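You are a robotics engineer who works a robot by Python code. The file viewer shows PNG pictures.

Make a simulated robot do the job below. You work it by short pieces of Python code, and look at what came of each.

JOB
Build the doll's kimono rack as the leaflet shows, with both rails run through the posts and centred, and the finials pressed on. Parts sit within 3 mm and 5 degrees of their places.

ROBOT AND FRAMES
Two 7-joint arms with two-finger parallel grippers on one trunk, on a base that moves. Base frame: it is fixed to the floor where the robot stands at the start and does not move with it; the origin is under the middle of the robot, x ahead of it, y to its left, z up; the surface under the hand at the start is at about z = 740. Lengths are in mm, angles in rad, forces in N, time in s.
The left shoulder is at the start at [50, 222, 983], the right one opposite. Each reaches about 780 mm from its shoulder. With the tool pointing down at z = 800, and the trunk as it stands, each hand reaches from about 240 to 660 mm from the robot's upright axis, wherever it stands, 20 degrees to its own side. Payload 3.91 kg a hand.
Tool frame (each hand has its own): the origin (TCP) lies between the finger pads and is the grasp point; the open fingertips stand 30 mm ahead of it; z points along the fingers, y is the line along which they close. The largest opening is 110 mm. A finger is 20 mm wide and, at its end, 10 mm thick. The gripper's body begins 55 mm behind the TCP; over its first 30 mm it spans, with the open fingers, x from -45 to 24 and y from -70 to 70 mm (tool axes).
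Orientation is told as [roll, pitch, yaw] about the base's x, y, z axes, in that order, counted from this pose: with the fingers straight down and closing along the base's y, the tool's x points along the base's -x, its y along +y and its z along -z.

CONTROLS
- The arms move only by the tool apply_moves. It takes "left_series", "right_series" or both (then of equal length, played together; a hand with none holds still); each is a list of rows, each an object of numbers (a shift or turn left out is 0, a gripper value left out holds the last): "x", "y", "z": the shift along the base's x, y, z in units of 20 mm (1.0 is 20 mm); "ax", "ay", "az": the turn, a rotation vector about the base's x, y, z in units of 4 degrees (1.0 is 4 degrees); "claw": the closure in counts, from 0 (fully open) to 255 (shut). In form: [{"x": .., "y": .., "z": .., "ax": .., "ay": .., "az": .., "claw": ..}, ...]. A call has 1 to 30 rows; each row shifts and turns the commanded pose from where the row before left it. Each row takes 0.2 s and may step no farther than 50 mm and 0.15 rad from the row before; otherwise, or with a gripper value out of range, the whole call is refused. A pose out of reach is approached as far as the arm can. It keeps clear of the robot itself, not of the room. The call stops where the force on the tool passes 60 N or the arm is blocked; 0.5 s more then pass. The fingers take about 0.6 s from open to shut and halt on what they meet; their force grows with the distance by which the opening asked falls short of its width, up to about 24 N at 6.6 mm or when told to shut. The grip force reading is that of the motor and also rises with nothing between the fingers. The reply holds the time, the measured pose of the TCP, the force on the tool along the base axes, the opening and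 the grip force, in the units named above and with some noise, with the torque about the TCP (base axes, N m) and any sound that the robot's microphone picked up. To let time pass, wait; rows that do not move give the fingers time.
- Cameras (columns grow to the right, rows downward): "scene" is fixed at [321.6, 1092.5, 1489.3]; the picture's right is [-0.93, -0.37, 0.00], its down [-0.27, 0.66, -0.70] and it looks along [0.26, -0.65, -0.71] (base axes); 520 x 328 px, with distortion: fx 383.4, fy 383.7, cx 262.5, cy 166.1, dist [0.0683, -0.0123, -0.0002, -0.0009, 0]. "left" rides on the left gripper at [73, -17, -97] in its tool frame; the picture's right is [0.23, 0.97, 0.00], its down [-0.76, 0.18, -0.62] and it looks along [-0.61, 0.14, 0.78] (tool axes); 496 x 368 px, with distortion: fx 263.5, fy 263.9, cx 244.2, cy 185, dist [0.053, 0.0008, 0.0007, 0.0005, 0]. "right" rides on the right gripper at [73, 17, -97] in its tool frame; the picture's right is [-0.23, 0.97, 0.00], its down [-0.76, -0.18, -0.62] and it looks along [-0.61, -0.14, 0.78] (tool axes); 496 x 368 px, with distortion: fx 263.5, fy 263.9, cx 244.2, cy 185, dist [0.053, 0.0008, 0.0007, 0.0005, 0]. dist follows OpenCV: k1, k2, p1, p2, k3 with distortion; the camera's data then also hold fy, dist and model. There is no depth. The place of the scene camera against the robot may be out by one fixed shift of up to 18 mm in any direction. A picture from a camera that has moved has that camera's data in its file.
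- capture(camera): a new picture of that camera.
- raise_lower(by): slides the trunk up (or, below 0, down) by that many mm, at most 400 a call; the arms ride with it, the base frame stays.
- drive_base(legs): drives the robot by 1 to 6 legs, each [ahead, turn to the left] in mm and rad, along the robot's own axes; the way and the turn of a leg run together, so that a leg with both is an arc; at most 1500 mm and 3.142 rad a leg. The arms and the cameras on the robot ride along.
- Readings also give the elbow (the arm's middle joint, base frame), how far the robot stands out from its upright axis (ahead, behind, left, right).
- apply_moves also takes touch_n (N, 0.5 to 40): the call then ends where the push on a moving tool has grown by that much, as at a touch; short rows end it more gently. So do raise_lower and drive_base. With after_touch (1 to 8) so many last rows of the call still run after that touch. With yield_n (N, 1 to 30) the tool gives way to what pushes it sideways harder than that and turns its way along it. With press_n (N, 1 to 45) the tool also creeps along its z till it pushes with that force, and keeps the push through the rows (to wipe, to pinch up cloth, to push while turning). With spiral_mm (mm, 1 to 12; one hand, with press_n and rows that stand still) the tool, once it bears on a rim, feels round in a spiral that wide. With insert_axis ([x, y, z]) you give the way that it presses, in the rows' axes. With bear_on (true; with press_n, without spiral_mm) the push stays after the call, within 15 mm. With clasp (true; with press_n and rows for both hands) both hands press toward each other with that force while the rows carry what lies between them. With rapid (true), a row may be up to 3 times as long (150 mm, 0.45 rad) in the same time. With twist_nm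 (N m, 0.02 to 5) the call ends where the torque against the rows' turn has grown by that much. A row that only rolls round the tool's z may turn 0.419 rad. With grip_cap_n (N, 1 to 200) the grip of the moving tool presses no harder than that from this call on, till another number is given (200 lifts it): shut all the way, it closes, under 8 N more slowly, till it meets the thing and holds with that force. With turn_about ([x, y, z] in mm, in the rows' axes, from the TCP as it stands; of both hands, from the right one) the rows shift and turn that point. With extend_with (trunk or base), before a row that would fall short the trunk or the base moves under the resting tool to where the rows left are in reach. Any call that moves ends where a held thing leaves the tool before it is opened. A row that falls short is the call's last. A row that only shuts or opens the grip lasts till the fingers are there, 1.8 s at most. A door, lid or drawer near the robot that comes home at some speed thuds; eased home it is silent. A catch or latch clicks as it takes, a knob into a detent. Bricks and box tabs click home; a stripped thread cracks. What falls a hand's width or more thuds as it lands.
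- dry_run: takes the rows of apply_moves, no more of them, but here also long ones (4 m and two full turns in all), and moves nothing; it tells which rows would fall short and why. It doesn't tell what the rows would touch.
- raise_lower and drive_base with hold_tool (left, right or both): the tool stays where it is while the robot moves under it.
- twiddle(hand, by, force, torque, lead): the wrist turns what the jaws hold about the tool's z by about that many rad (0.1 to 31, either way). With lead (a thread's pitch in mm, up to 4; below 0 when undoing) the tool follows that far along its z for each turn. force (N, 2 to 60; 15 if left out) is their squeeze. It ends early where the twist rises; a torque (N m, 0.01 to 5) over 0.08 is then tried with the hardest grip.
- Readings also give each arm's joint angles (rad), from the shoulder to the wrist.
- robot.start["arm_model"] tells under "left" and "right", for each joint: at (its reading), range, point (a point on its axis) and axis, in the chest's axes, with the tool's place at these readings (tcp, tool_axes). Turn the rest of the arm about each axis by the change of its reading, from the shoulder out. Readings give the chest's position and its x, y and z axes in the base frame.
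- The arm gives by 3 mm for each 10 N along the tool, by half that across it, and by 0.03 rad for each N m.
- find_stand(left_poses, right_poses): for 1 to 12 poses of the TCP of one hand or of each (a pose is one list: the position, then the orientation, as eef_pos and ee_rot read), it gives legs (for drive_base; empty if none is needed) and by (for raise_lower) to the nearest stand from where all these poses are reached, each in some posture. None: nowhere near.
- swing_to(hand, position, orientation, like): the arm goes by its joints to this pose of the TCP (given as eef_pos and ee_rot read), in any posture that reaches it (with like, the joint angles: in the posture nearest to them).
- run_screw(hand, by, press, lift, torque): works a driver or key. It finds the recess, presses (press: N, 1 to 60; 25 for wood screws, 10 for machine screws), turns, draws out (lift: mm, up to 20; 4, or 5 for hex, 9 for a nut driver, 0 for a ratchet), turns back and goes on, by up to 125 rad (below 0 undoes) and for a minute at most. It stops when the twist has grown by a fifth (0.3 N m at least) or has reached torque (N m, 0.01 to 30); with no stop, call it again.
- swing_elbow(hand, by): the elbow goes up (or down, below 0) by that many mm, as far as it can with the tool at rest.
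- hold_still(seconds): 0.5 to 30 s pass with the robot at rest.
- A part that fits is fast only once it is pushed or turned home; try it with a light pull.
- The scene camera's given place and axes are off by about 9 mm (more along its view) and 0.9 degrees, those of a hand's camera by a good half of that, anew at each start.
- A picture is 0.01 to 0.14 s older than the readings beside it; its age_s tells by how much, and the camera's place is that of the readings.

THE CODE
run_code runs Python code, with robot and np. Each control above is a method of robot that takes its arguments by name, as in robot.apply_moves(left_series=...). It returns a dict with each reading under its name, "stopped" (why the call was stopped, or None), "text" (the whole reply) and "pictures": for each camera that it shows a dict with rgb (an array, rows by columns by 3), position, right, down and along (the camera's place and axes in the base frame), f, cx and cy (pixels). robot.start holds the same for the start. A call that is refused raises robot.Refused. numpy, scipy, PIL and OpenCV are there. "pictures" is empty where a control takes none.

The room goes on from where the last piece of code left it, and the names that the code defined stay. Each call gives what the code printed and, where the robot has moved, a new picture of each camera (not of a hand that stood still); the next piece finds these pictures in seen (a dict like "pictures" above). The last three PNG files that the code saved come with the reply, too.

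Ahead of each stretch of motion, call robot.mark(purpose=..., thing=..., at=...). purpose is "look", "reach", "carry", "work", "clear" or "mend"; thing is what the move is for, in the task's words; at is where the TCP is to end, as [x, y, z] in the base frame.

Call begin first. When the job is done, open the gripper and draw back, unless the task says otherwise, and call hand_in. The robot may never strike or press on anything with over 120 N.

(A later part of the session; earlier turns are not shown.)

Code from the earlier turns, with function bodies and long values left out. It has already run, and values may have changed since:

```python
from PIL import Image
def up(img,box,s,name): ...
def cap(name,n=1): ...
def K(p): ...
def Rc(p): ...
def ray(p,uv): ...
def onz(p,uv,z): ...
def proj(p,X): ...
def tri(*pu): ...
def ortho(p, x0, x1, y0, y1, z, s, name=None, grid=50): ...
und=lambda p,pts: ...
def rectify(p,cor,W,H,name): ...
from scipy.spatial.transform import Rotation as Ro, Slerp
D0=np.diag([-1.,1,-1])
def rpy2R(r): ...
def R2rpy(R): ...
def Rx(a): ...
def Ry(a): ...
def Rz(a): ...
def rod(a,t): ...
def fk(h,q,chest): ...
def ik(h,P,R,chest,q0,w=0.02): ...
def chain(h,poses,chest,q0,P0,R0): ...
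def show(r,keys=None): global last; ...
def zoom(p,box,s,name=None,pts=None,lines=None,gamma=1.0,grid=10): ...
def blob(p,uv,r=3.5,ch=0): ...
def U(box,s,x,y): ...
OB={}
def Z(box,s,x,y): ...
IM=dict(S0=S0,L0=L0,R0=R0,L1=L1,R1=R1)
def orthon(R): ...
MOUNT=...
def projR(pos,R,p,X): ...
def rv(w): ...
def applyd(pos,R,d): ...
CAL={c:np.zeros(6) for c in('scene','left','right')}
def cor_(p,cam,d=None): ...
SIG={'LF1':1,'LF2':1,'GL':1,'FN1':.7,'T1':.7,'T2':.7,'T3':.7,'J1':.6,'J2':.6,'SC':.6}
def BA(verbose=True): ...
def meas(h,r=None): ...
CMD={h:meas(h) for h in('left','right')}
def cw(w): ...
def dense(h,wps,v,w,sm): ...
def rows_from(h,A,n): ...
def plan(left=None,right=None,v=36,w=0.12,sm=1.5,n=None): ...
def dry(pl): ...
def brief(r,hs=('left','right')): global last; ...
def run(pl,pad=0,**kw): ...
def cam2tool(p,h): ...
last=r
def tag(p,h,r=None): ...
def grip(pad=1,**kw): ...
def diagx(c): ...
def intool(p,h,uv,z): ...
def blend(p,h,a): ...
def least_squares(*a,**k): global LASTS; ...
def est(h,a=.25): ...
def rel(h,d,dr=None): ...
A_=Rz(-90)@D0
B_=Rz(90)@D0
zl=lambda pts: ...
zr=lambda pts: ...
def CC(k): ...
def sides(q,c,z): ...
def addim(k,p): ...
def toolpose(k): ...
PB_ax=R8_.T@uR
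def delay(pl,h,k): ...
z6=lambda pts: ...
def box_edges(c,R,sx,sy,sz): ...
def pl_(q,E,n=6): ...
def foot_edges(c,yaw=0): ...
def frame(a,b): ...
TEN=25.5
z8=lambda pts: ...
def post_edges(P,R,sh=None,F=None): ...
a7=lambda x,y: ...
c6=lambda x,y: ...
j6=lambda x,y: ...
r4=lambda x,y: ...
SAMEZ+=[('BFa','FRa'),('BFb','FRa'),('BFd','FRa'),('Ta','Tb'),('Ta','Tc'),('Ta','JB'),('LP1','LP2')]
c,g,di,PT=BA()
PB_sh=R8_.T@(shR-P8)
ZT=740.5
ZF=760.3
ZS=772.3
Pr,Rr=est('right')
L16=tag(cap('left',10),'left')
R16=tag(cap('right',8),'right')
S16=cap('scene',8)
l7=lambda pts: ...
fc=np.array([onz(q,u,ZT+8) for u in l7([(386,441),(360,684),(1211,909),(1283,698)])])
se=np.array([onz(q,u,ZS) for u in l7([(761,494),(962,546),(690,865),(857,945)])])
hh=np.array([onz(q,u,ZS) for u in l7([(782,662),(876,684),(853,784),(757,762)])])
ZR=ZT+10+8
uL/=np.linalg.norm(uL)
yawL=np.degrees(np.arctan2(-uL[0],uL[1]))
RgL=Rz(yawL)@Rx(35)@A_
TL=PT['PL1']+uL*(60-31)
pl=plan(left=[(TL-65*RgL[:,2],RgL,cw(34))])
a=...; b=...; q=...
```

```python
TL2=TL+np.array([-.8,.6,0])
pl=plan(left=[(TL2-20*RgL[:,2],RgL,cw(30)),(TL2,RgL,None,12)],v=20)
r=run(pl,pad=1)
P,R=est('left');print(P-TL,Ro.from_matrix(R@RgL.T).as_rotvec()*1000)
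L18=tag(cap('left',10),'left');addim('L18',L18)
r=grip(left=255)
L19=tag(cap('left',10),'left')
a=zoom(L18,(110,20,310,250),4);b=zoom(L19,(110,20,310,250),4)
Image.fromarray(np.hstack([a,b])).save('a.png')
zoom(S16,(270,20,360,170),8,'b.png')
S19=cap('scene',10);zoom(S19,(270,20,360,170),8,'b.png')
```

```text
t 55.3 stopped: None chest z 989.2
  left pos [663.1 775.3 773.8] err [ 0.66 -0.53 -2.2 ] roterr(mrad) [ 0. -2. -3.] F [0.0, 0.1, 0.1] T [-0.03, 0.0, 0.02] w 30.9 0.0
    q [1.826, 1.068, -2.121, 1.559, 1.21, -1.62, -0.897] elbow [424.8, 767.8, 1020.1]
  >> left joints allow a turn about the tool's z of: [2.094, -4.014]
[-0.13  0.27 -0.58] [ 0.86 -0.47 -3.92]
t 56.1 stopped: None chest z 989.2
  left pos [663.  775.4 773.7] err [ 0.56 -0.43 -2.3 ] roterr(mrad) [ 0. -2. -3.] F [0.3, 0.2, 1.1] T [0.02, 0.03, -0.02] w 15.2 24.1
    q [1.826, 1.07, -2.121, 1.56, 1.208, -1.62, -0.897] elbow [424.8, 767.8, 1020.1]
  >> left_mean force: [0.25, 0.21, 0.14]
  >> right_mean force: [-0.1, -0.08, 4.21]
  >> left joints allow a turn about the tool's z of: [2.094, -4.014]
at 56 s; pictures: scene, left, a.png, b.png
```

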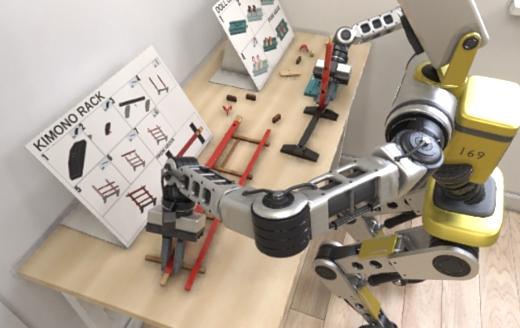

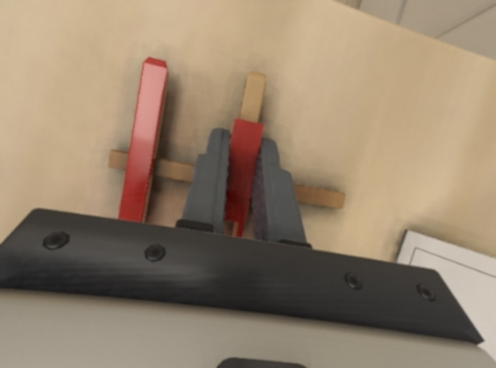

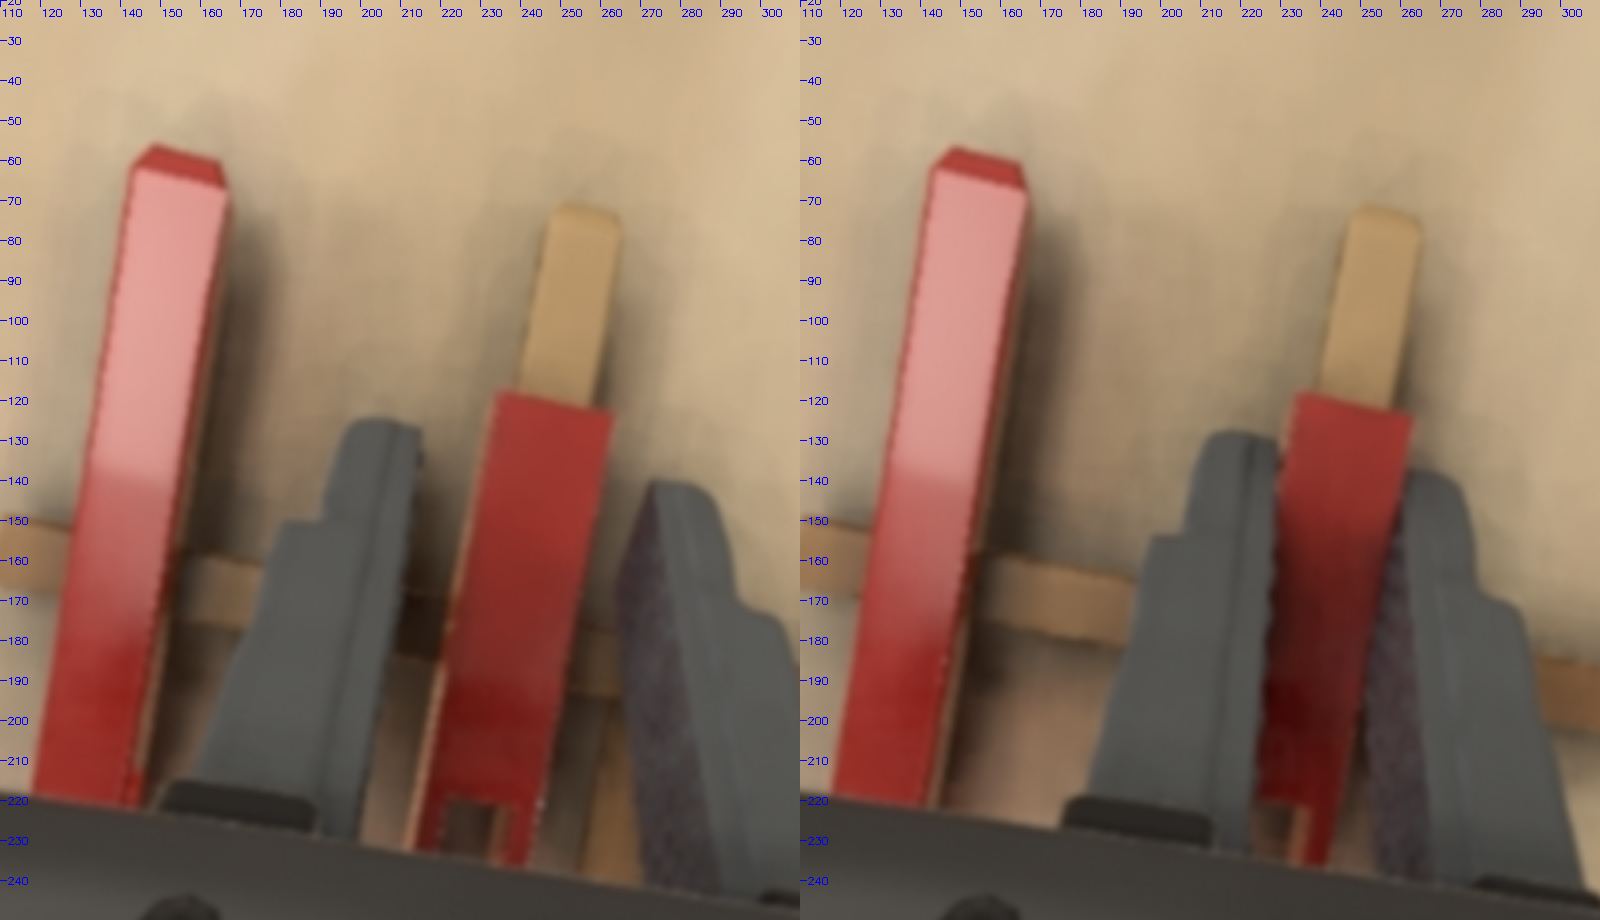

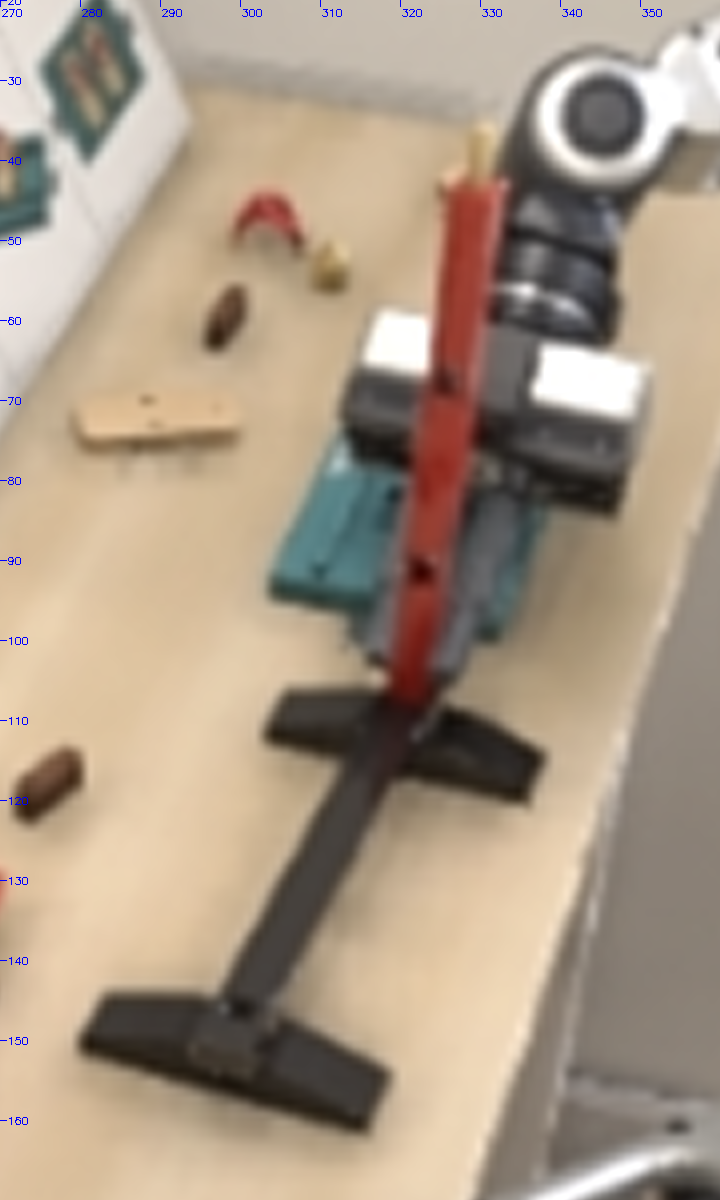

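```python
f5=lambda pts:[Z((80,0),5,*v) for v in pts]; f4=lambda pts:[Z((110,20),4,*v) for v in pts]
OB['L17']=dict(PL1=diagx(f5([(733,757),(793,769),(778,856),(717,845)])),QSa=f5([(778,378)])[0],QSb=f5([(888,403)])[0],RLa=f5([(447,172)])[0],RLb=f5([(530,193)])[0])
OB['L18']=dict(QSa=f4([(496,389)])[0],QSb=f4([(615,415)])[0],RLa=f4([(133,166)])[0],RLb=f4([(228,190)])[0])
OB['L1'].update(QSb=U((0,0),4.5,1152,623))
SIG.update(QSa=.5,QSb=.5,RLa=.5,RLb=.5);SAMEZ+=[('QSa','PL1'),('QSb','PL1'),('RLa','RLb')]
OB['L16'].update(AFa=l7([(360,684)])[0],AFb=l7([(1211,909)])[0],AFc=l7([(386,441)])[0],AFd=l7([(1283,698)])[0])
l4=lambda x,y:Z((150,0),4,x,y)
OB['L6']=dict(AFa=l4(352,152),AFc=l4(595,217),AFb=l4(216,852),AFd=l4(369,878))
SIG.update(AFa=.5,AFb=.5,AFc=.5,AFd=.5);SAMEZ+=[(k,'FRa') for k in('AFa','AFb','AFc','AFd')]
c,g,di,PT=BA(False); CAL.update(c);print(c,g)
for k in('PL1','PL2','QSa','QSb','RLa','RLb','AFa','AFb','AFc','AFd','TB1','TB2','Ta'):print(k,PT[k])
for k in('L6','L16','L17','L18'):print(k,di[k])
P8,R8_=toolpose('L18'); sh=(PT['QSa']+PT['QSb'])/2; sh[2]=PT['PL1'][2]+.2-8; PA_sh=R8_.T@(sh-P8); PA_ax=R8_.T@uL; PA_up=R8_.T@np.array([0,0,1.]);print(PA_sh,PA_ax*1000,PA_up*1000)
PA_sh[1]=0;PA_ax[1]=0;PA_up[1]=0
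q=CC('L16');hh=np.array([onz(q,u,ZS) for u in l7([(782,662),(876,684),(853,784),(757,762)])]);print('hole',hh.mean(0),'foot',np.mean([PT[k] for k in('AFa','AFb','AFc','AFd')],0))
HA_S=hh.mean(0)
RpA=frame(np.array([0,0,-1.]),Rz(.1)@np.array([0,1.,0]))@frame(PA_ax,PA_up).T; TpA=HA_S-RpA@PA_sh;print(TpA,np.degrees(R2rpy(RpA)))
pl=plan(left=[(CMD['left'][0]+[0,0,45],None),(TpA+[0,12,TEN+24],RpA),(TpA+[0,0,TEN+5],RpA,None,10)],sm=1.2)
ok=dry(pl)
for Pr,Rr in pl['left'][1][::2]: print(Pr.round(),'tenon',(Pr+Rr@(PA_sh+TEN*PA_ax)).round(),'pin',(Pr+Rr@(PA_sh-225*PA_ax)).round(),'cam',(Pr+Rr@MOUNT['left'][0]).round())
```

```text
{'scene': array([  0.61,   6.6 , -16.34,  -0.53, -11.61, -18.22]), 'left': array([ 1.25,  0.13, -7.32, -8.74,  4.15, -4.65]), 'right': array([ 4.1 , -0.4 , -2.67, -2.06,  1.38,  3.17])} [  8.91  29.56 -10.05  29.2    0.98]
PL1 [667.51 746.47 765.77]
PL2 [679.45 667.18 765.83]
QSa [650.7  804.2  765.77]
QSb [666.49 806.69 765.77]
RLa [598.66 815.19 757.41]
RLb [610.14 817.02 757.41]
AFa [475.63 316.4  748.92]
AFb [584.42 316.85 748.92]
AFc [475.53 343.77 748.96]
AFd [584.5  343.9  748.94]
TB1 [734.2  508.77 762.43]
TB2 [747.47 309.48 762.43]
Ta [639.24 197.94 740.66]
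L6 [-0.4   0.15  0.01 -0.15 -0.31 -0.01]
L16 [-0.22  0.3  -0.03 -0.37 -0.35  0.56]
L17 [ 0.28  0.07  0.11 -0.1   0.24  0.02]
L18 [ 0.02 -0.21 -0.08  0.15  0.01 -0.02]
[14.55 -0.1  31.6 ] [818.61  -3.87 574.33] [ 574.34    0.58 -818.62]
hole [528.71 330.51 772.3 ] foot [530.02 330.23 748.94]
[528.68 348.02 802.36] [ -0.   -54.95 -89.9 ]
20 rows: every row is in reach
[662. 776. 779.] tenon [654. 831. 761.] pin [691. 583. 762.] cam [645. 777. 900.]
[658. 762. 821.] tenon [650. 816. 800.] pin [686. 568. 813.] cam [640. 770. 942.]
[639. 703. 826.] tenon [632. 751. 794.] pin [664. 512. 863.] cam [619. 738. 942.]
[620. 643. 831.] tenon [614. 683. 789.] pin [640. 465. 909.] cam [599. 703. 936.]
[600. 583. 835.] tenon [596. 612. 785.] pin [617. 427. 952.] cam [579. 665. 924.]
[581. 522. 840.] tenon [578. 539. 784.] pin [592. 396. 990.] cam [560. 622. 907.]
[561. 461. 844.] tenon [560. 466. 786.] pin [ 568.  373. 1019.] cam [541. 575. 886.]
[542. 401. 849.] tenon [541. 392. 791.] pin [ 545.  354. 1039.] cam [523. 522. 864.]
[529. 357. 847.] tenon [529. 340. 791.] pin [ 529.  339. 1042.] cam [512. 479. 843.]
[529. 348. 834.] tenon [529. 331. 778.] pin [ 529.  331. 1028.] cam [511. 470. 830.]
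at 56 s; pictures: scene
```

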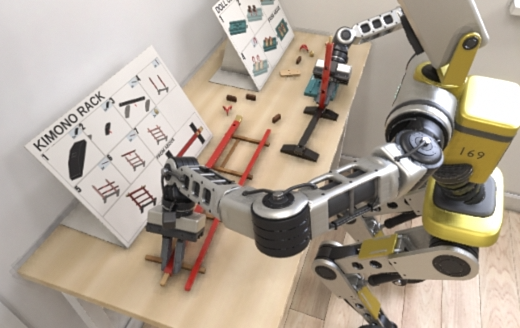

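```python
robot.mark(purpose='carry',thing='second post',at=[float(x) for x in TpA])
r=run(pl,pad=2)
Pl,Rl=est('left');print('tip',Pl+Rl@(PA_sh+TEN*PA_ax),'axis',Rl@PA_ax*1000,'rot',Ro.from_matrix(Rl@RpA.T).as_rotvec()*1000)
L20=tag(cap('left',10),'left');addim('L20',L20);q=cor_(IM['L20'],'left')
Fa=frame(PA_ax,PA_up)
FA=np.array([530.0,330.25,ZF]);dS=HA_S-np.array([529.2,130.1,ZS]);RS=Rz(np.degrees(np.arctan2(-dS[0],dS[1])))
E=foot_edges(FA)+box_edges(HA_S-dS/2-[0,0,6],RS,21.5,242,12)+box_edges(HA_S,RS,11,11,0)+post_edges(Pl,Rl,PA_sh,Fa)
zoom(L20,(150,0,390,150),6.5,'a.png',gamma=.6,lines=pl_(q,E,12));zoom(L20,(150,0,390,150),6.5,'b.png',gamma=.6)
```

```text
t 60.6 stopped: None chest z 995.4
  left pos [530.  347.9 831.5] err [ 1.32 -0.12 -1.36] roterr(mrad) [-5. -2.  1.] F [0.2, 0.2, 0.1] T [-0.02, 0.04, 0.01] w 15.2 24.0
    q [1.604, 1.066, -1.833, 2.313, 1.934, -0.501, -0.625] elbow [428.1, 766.2, 994.1]
  >> left_mean force: [0.05, -0.08, -0.38]
  >> right_mean force: [0.33, -0.63, 4.9]
  >> left joints allow a turn about the tool's z of: [2.443, -4.363]
tip [530.49 330.76 776.65] axis [   2.14   -4.11 -999.98] rot [-4.11 -2.14 -0.  ]
at 61 s; pictures: scene, left, a.png, b.png
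```

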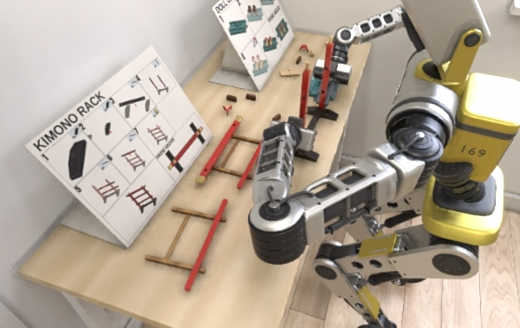

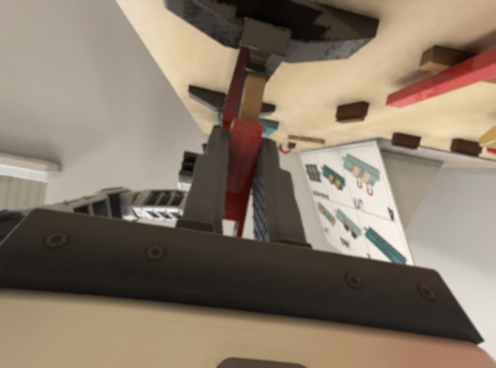

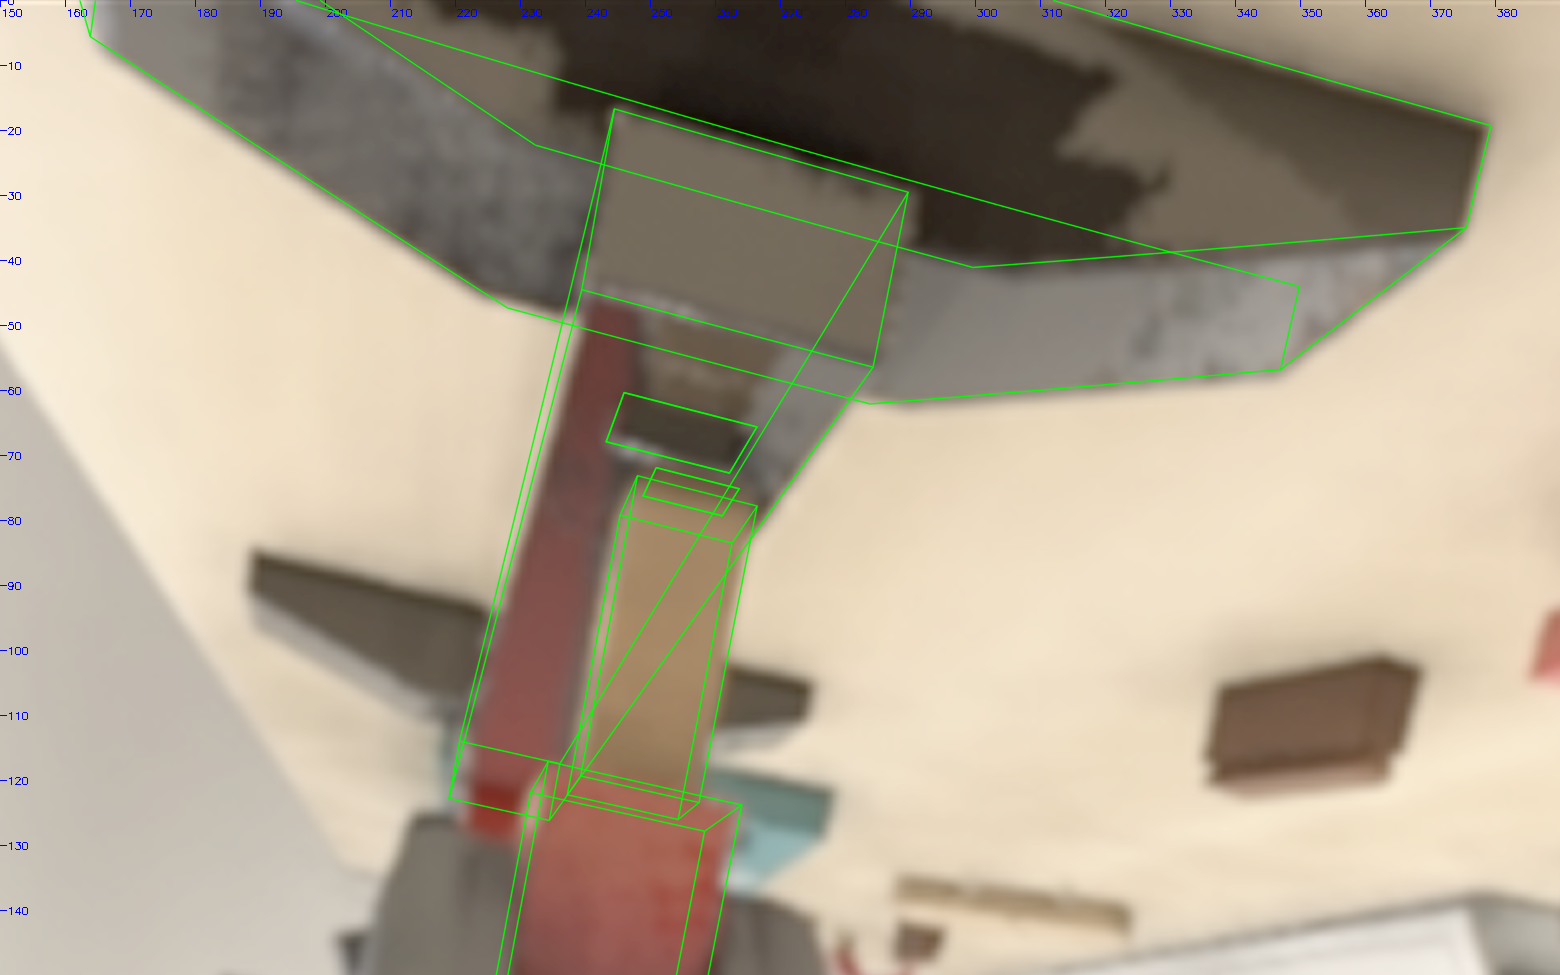

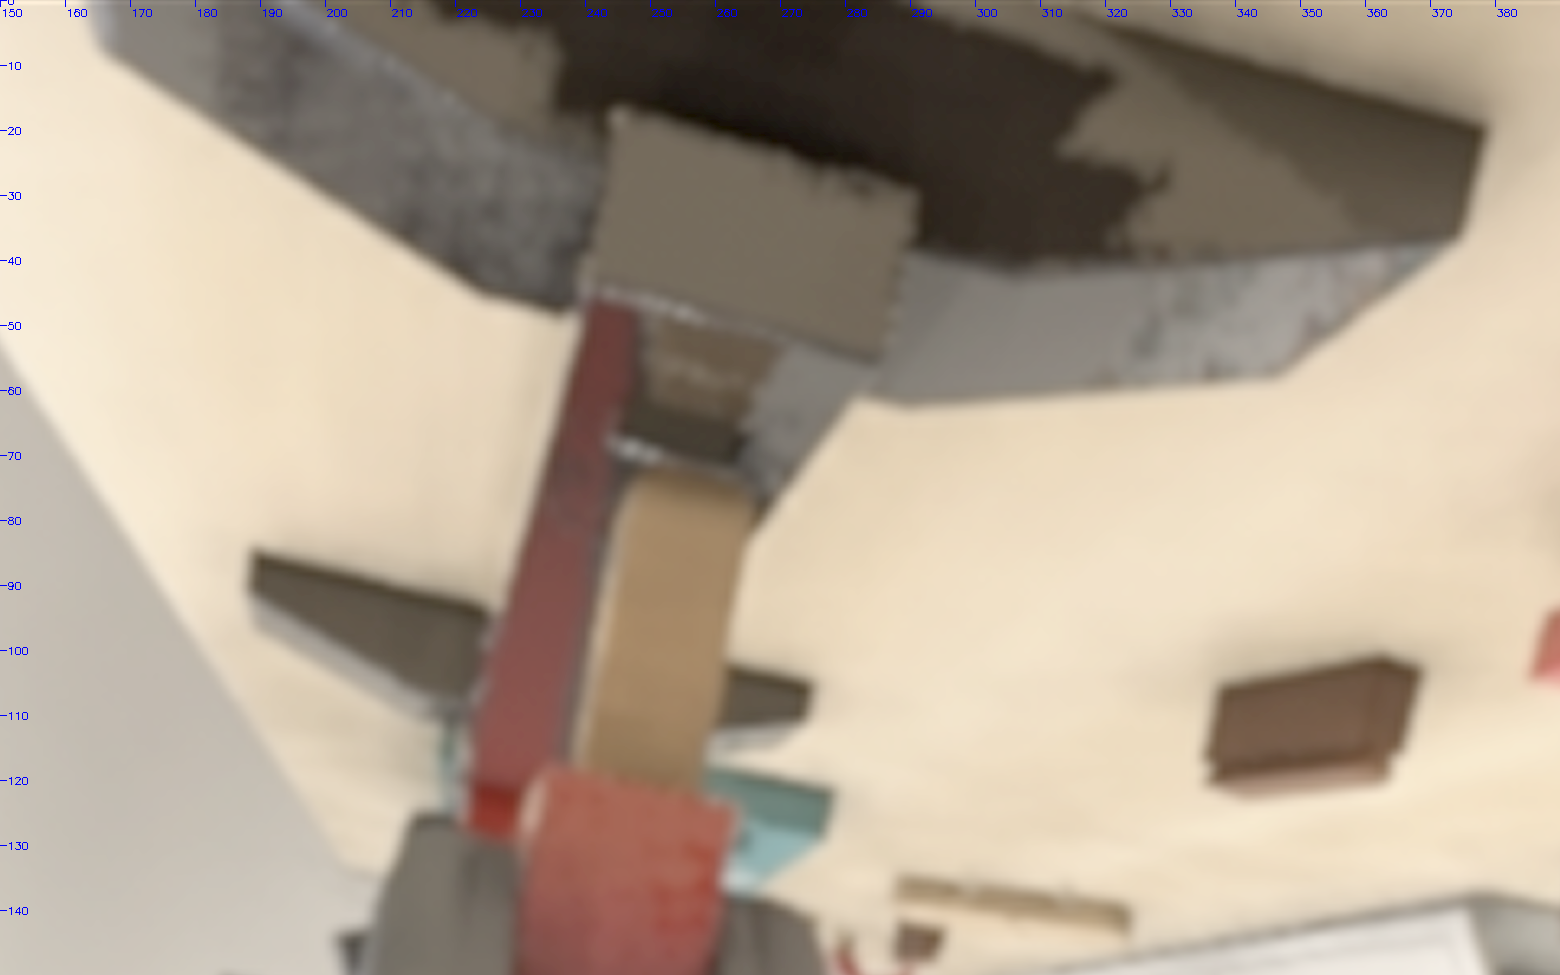

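```python
robot.mark(purpose='work',thing='second post into stretcher and foot',at=[float(x) for x in TpA])
pl=plan(left=[rel('left',[-1.4,-.2,-1.5],[3,2,0]),rel('left',[-1.2,-.2,-33],[3,2,0])],v=3.5,sm=.5)
r=run(pl,pad=2,touch_n=8)
Pl,Rl=est('left');print('shoulder',Pl+Rl@PA_sh,'axis',Rl@PA_ax*1000)
L21=tag(cap('left',10),'left');zoom(L21,(150,0,390,180),6.5,'a.png',gamma=.6)
```

```text
t 62.7 stopped: stopped in row 8 (left hand): the force on the tool changed by as much as was asked; the commanded pose now lies on the row's line, as far along as the tool got chest z 995.1
  left pos [528.8 346.2 817.1] err [0. 0. 0.] roterr(mrad) [0. 0. 0.] F [0.0, -0.5, 0.1] T [-0.01, -0.02, 0.01] w 15.2 24.0
    q [1.569, 1.054, -1.852, 2.306, 1.883, -0.478, -0.618] elbow [430.9, 767.8, 989.8]
  >> left joints allow a turn about the tool's z of: [2.443, -4.363]
  >> stopped in row 8 (left hand): the force on the tool changed by as much as was asked; the commanded pose now lies on the row's line, as far along as the tool got
shoulder [528.77 330.76 786.84] axis [  -0.6     4.27 -999.98]
at 63 s; pictures: scene, left, a.png
```

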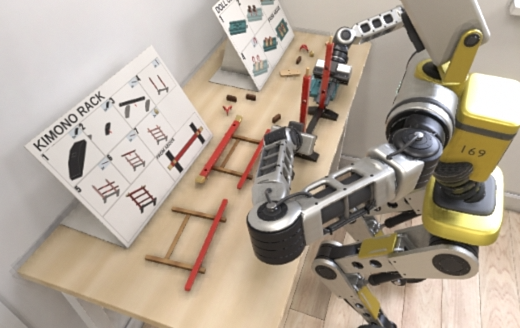

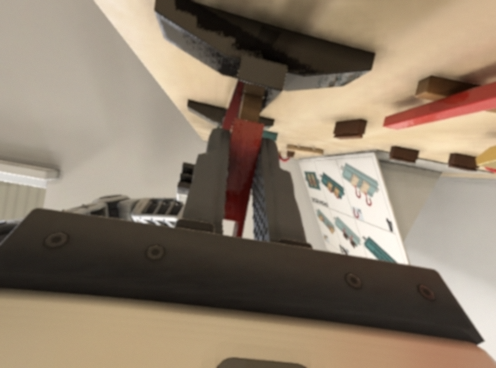

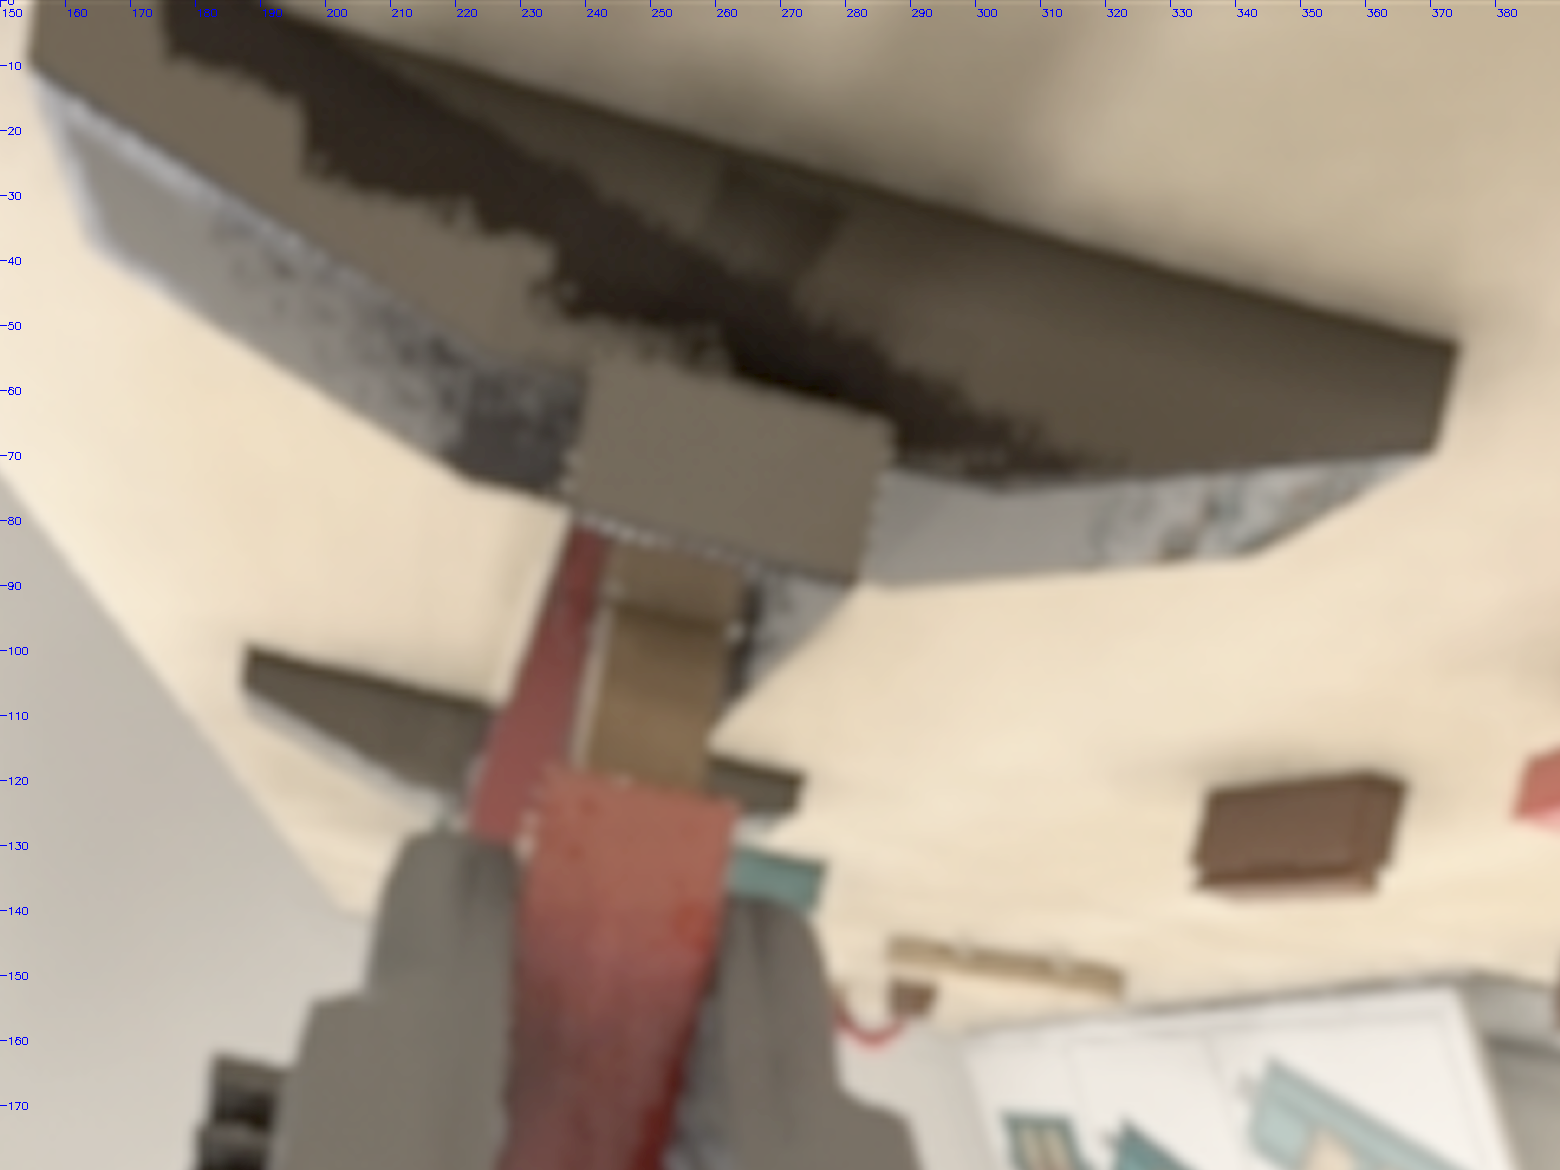

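```python
pl=plan(left=[rel('left',[1.8,-.2,-.3],[-2,0,0]),rel('left',[1.6,-.2,-18.5],[-2,0,0])],v=2.5,sm=0)
r=run(pl,pad=2,touch_n=8)
Pl,Rl=est('left');print('shoulder',Pl+Rl@PA_sh,'axis',Rl@PA_ax*1000)
L22=tag(cap('left',10),'left');zoom(L22,(150,0,390,180),6.5,'a.png',gamma=.6)
```

```text
t 65.0 stopped: stopped in row 9 (left hand): the force on the tool changed by as much as was asked; the commanded pose now lies on the row's line, as far along as the tool got chest z 995.2
  left pos [530.8 347.1 802.4] err [0. 0. 0.] roterr(mrad) [0. 0. 0.] F [0.0, -0.2, 0.4] T [-0.02, 0.0, -0.02] w 15.2 24.0
    q [1.522, 1.047, -1.855, 2.283, 1.871, -0.456, -0.656] elbow [432.1, 764.0, 976.8]
  >> left joints allow a turn about the tool's z of: [2.443, -4.538]
  >> stopped in row 9 (left hand): the force on the tool changed by as much as was asked; the commanded pose now lies on the row's line, as far along as the tool got
shoulder [531.03 330.23 772.85] axis [   2.64   -1.41 -999.99]
at 65 s; pictures: scene, left, a.png
```

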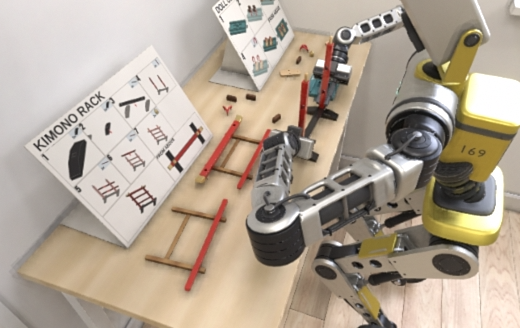

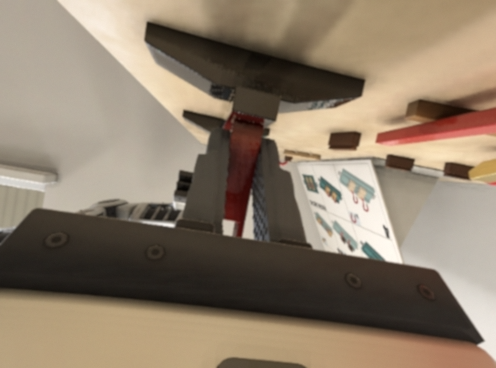

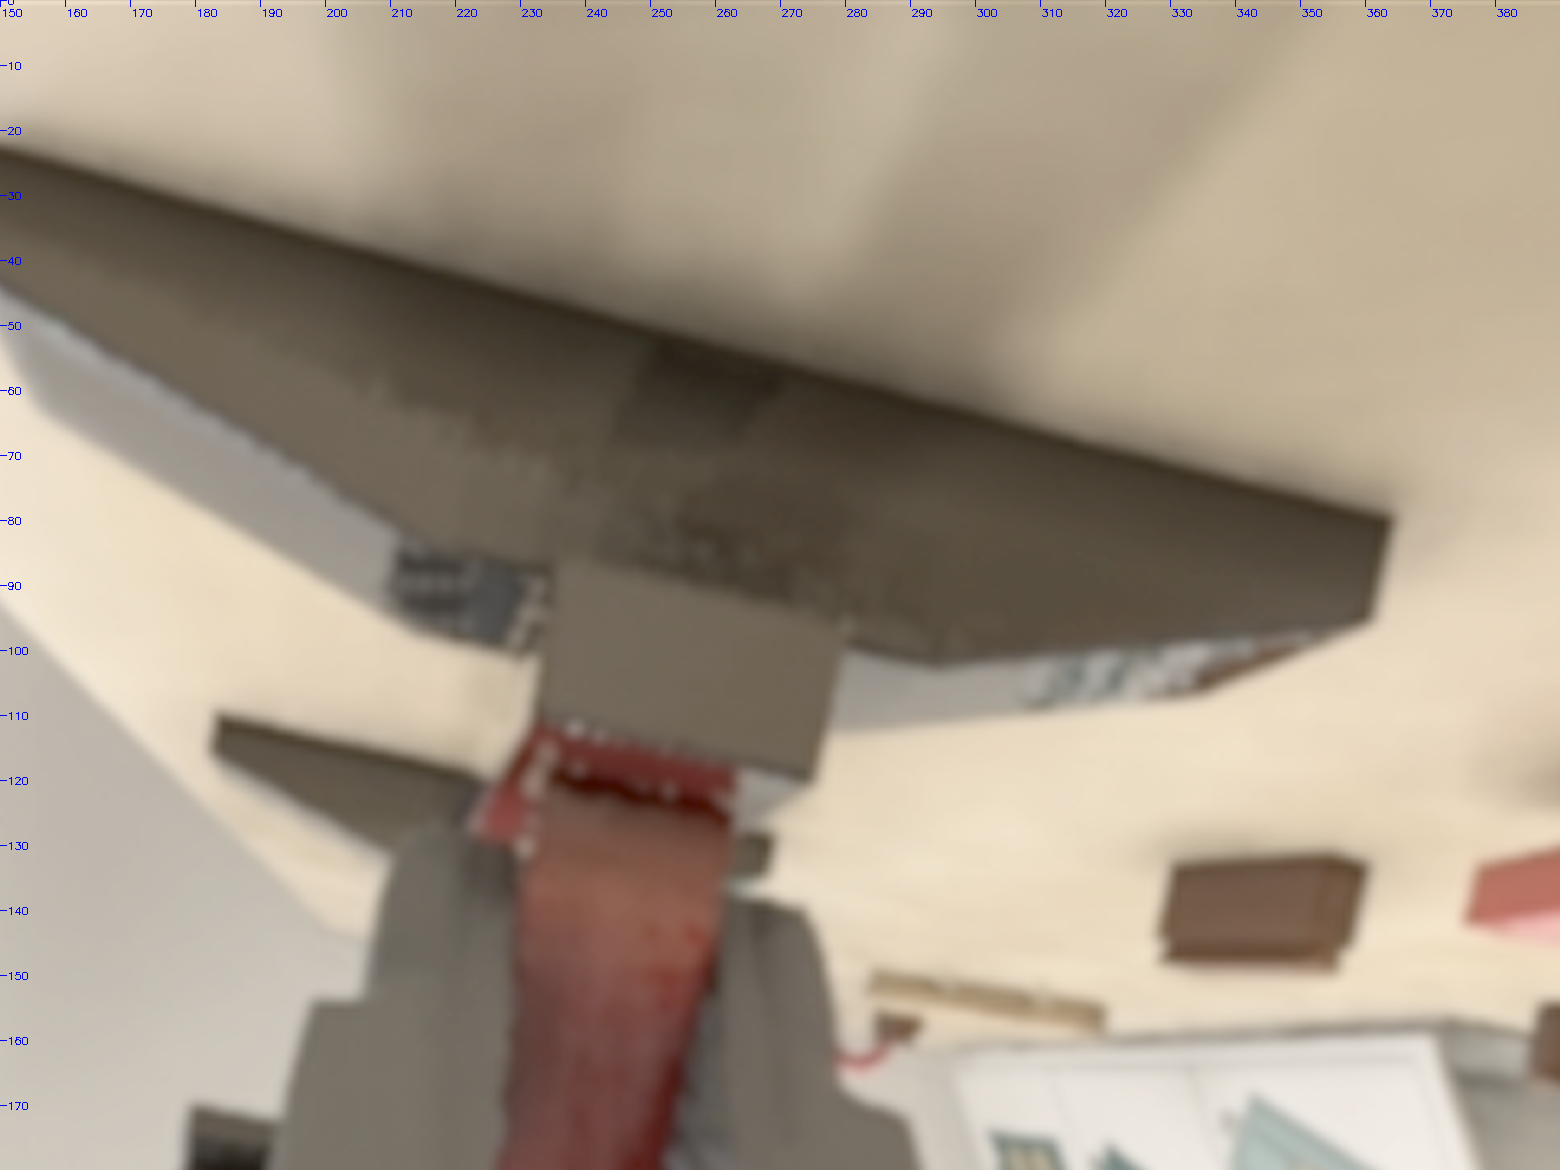

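```python
def dry_poses(h,poses,n=3):
    P0,R0=CMD[h];rows=[]
    for P,R in poses:
        P=np.array(P,float);a=Ro.from_matrix(R@R0.T).as_rotvec()
        for k in range(n): rows.append(dict(zip(('x','y','z','ax','ay','az'),map(float,np.r_[(P-P0)/20/n,np.degrees(a)/4/n]))))
        P0,R0=P,R
    t=robot.dry_run(**{h+'_series':rows})['text'];print(t)
endL=(PT['RLa']+PT['RLb'])/2+3.5*uL;endL[2]=754.3
chest=np.array([208,299.7,995.])
for th in(50,55):
  for nm,S_ in(('tipcam',B_),('rearcam',A_)):
    Rg=Rz(yawL)@Rx(-th)@S_; Tg=endL-21*uL-27.5*Rg[:,2]
    Ri=Ry(-90)@Rx(-th)@S_; Te=np.array([530,348,832.3])-27.5*Ri[:,2]
    print('=====',th,nm)
    mid=(Rz(yawL)@Rx(-th)@D0)
    poses=[(CMD['left'][0]+[0,60,40],CMD['left'][1]),([570,620,860],mid if nm=='tipcam' else Rg),(Tg-60*Rg[:,2],Rg),(Tg,Rg),(Tg+[0,0,40],Rg),(Te+[0,225,0],Ri),(Te+[0,100,0],Ri),(Te,Ri)]
    dry_poses('left',poses)
    chain('left',[(str(i),)+tuple(p) for i,p in enumerate(poses)][3:],chest,last['left_joint angles'],*poses[2]) if nm=='rearcam' else chain('left',[(str(i),)+tuple(p) for i,p in enumerate(poses)],chest,last['left_joint angles'],*CMD['left'])
```

```text
===== 50 tipcam
left hand would fall short: row 20, 21, 22, 23, 24 (row 20: joint 3, 5 at its end (1 is at the shoulder); short by 28.0 mm and 0.0 rad; the last pose is in reach with the trunk moved by 50.0 mm; with extend_with the robot looks for a place from which the rows are in reach)
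0          err   0.0  0.0 worst   0.0 q [ 0.89  1.21 -0.99  2.29  1.96 -0.89 -0.76] elbow [359. 794. 927.] wrist [530. 563. 951.]
1          err   0.0  0.0 worst   0.0 q [ 0.73  1.63 -0.81  1.88  2.44 -1.2   0.21] elbow [ 266.  820. 1007.] wrist [548. 764. 982.]
2          err   0.0  0.0 worst   0.0 q [ 1.34  1.14 -1.45  0.32  2.33 -1.99  1.  ] elbow [397. 784. 965.] wrist [ 575. 1009.  933.]
3          err   0.0  0.0 worst   0.0 q [ 0.94  1.27 -1.01  0.78  2.29 -1.75  1.19] elbow [348. 801. 942.] wrist [582. 964. 894.]
4          err   0.0  0.0 worst   0.0 q [ 1.05  1.32 -1.06  0.84  2.3  -1.79  1.27] elbow [341. 806. 958.] wrist [582. 964. 934.]
5          err   0.0  0.0 worst   0.0 q [ 2.22  2.38 -2.48  2.2   2.58 -0.83 -0.07] elbow [103. 737. 858.] wrist [390. 740. 832.]
6          err  25.9  7.3 worst  25.9 q [ 1.99  1.99 -2.55  2.49  2.84 -0.3  -0.32] elbow [163. 798. 935.] wrist [397. 643. 866.]
7          err   8.4  2.1 worst  61.1 q [-0.24  0.91 -0.56  2.49  2.83  0.12 -0.71] elbow [229. 750. 805.] wrist [398. 517. 820.]
===== 50 rearcam
left hand would fall short: row 20, 21, 22, 23, 24 (row 20: joint 2, 3, 7 at its end (1 is at the shoulder); short by 37.0 mm and 0.0 rad; the last pose is in reach with the trunk moved by 50.0 mm; with extend_with the robot looks for a place from which the rows are in reach)
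3          err   0.0  0.0 worst   0.0 q [ 0.92  1.27 -0.98  0.78  2.28 -1.76 -1.94] elbow [348. 801. 941.] wrist [582. 964. 894.]
4          err   0.0  0.0 worst   0.0 q [ 1.04  1.32 -1.03  0.84  2.29 -1.8  -1.87] elbow [341. 806. 957.] wrist [582. 964. 934.]
5          err   0.5  0.2 worst   0.5 q [ 2.39  2.55 -2.47  2.2   2.33 -0.97 -2.98] elbow [106. 699. 810.] wrist [391. 740. 833.]
6          err  31.8  9.6 worst  37.9 q [ 2.1   2.05 -2.55  2.49  2.43 -0.36 -2.98] elbow [156. 791. 917.] wrist [404. 647. 878.]
7          err   8.5  2.1 worst  52.2 q [ 0.04  1.08 -0.88  2.49  2.01  0.29 -2.95] elbow [277. 778. 842.] wrist [398. 517. 820.]
===== 55 tipcam
left hand would fall short: row 9, 20, 21, 22, 23, 24 (row 9: joint 5, 6 at its end (1 is at the shoulder); short by 11.0 mm and 0.052 rad; the last pose is in reach with the trunk moved by 50.0 mm; with extend_with the robot looks for a place from which the rows are in reach)
0          err   0.0  0.0 worst   0.0 q [ 0.89  1.21 -0.99  2.29  1.96 -0.89 -0.76] elbow [359. 794. 927.] wrist [530. 563. 951.]
1          err   0.0  0.0 worst   0.0 q [ 0.72  1.64 -0.85  1.85  2.55 -1.18  0.11] elbow [ 264.  820. 1008.] wrist [547. 774. 969.]
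2          err   6.7  1.9 worst   6.7 q [ 1.42  1.11 -2.01  0.25  2.84 -1.99  0.92] elbow [403. 781. 965.] wrist [ 565. 1015.  917.]
3          err   0.0  0.0 worst   3.7 q [ 0.93  1.21 -0.98  0.65  2.32 -1.84  1.14] elbow [361. 795. 932.] wrist [580. 975. 879.]
4          err   0.0  0.0 worst   0.0 q [ 1.02  1.27 -1.01  0.73  2.34 -1.86  1.23] elbow [352. 802. 950.] wrist [580. 975. 919.]
5          err   0.0  0.0 worst   0.0 q [ 2.28  2.34 -2.5   2.14  2.57 -0.93 -0.04] elbow [117. 744. 853.] wrist [405. 751. 832.]
6          err  22.0  6.5 worst  22.0 q [ 1.99  1.96 -2.55  2.49  2.84 -0.32 -0.32] elbow [171. 801. 938.] wrist [401. 641. 869.]
7          err   2.9  0.7 worst  55.3 q [ 0.6   1.23 -1.43  2.49  1.83  0.41  0.53] elbow [328. 795. 898.] wrist [408. 527. 828.]
===== 55 rearcam
left hand would fall short: row 9, 20, 21, 22, 23, 24 (row 9: joint 5, 6 at its end (1 is at the shoulder); short by 12.0 mm and 0.0 rad; the last pose is in reach with the trunk moved by 50.0 mm; with extend_with the robot looks for a place from which the rows are in reach)
3          err   0.0  0.0 worst   3.7 q [ 0.92  1.21 -0.96  0.65  2.3  -1.84 -2.  ] elbow [361. 794. 931.] wrist [580. 975. 879.]
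4          err   0.0  0.0 worst   0.0 q [ 1.01  1.27 -0.99  0.73  2.33 -1.86 -1.91] elbow [352. 801. 949.] wrist [581. 975. 919.]
5          err   0.0  0.0 worst   0.0 q [ 2.45  2.51 -2.49  2.14  2.35 -1.07 -2.98] elbow [121. 707. 805.] wrist [405. 751. 832.]
6          err  27.7  9.1 worst  37.7 q [ 2.11  2.03 -2.55  2.49  2.44 -0.38 -2.98] elbow [162. 794. 919.] wrist [407. 646. 881.]
7          err   2.9  0.7 worst  46.2 q [ 0.42  1.21 -1.23  2.49  1.85  0.35 -2.66] elbow [314. 794. 885.] wrist [408. 527. 828.]
at 65 s; pictures: scene
```

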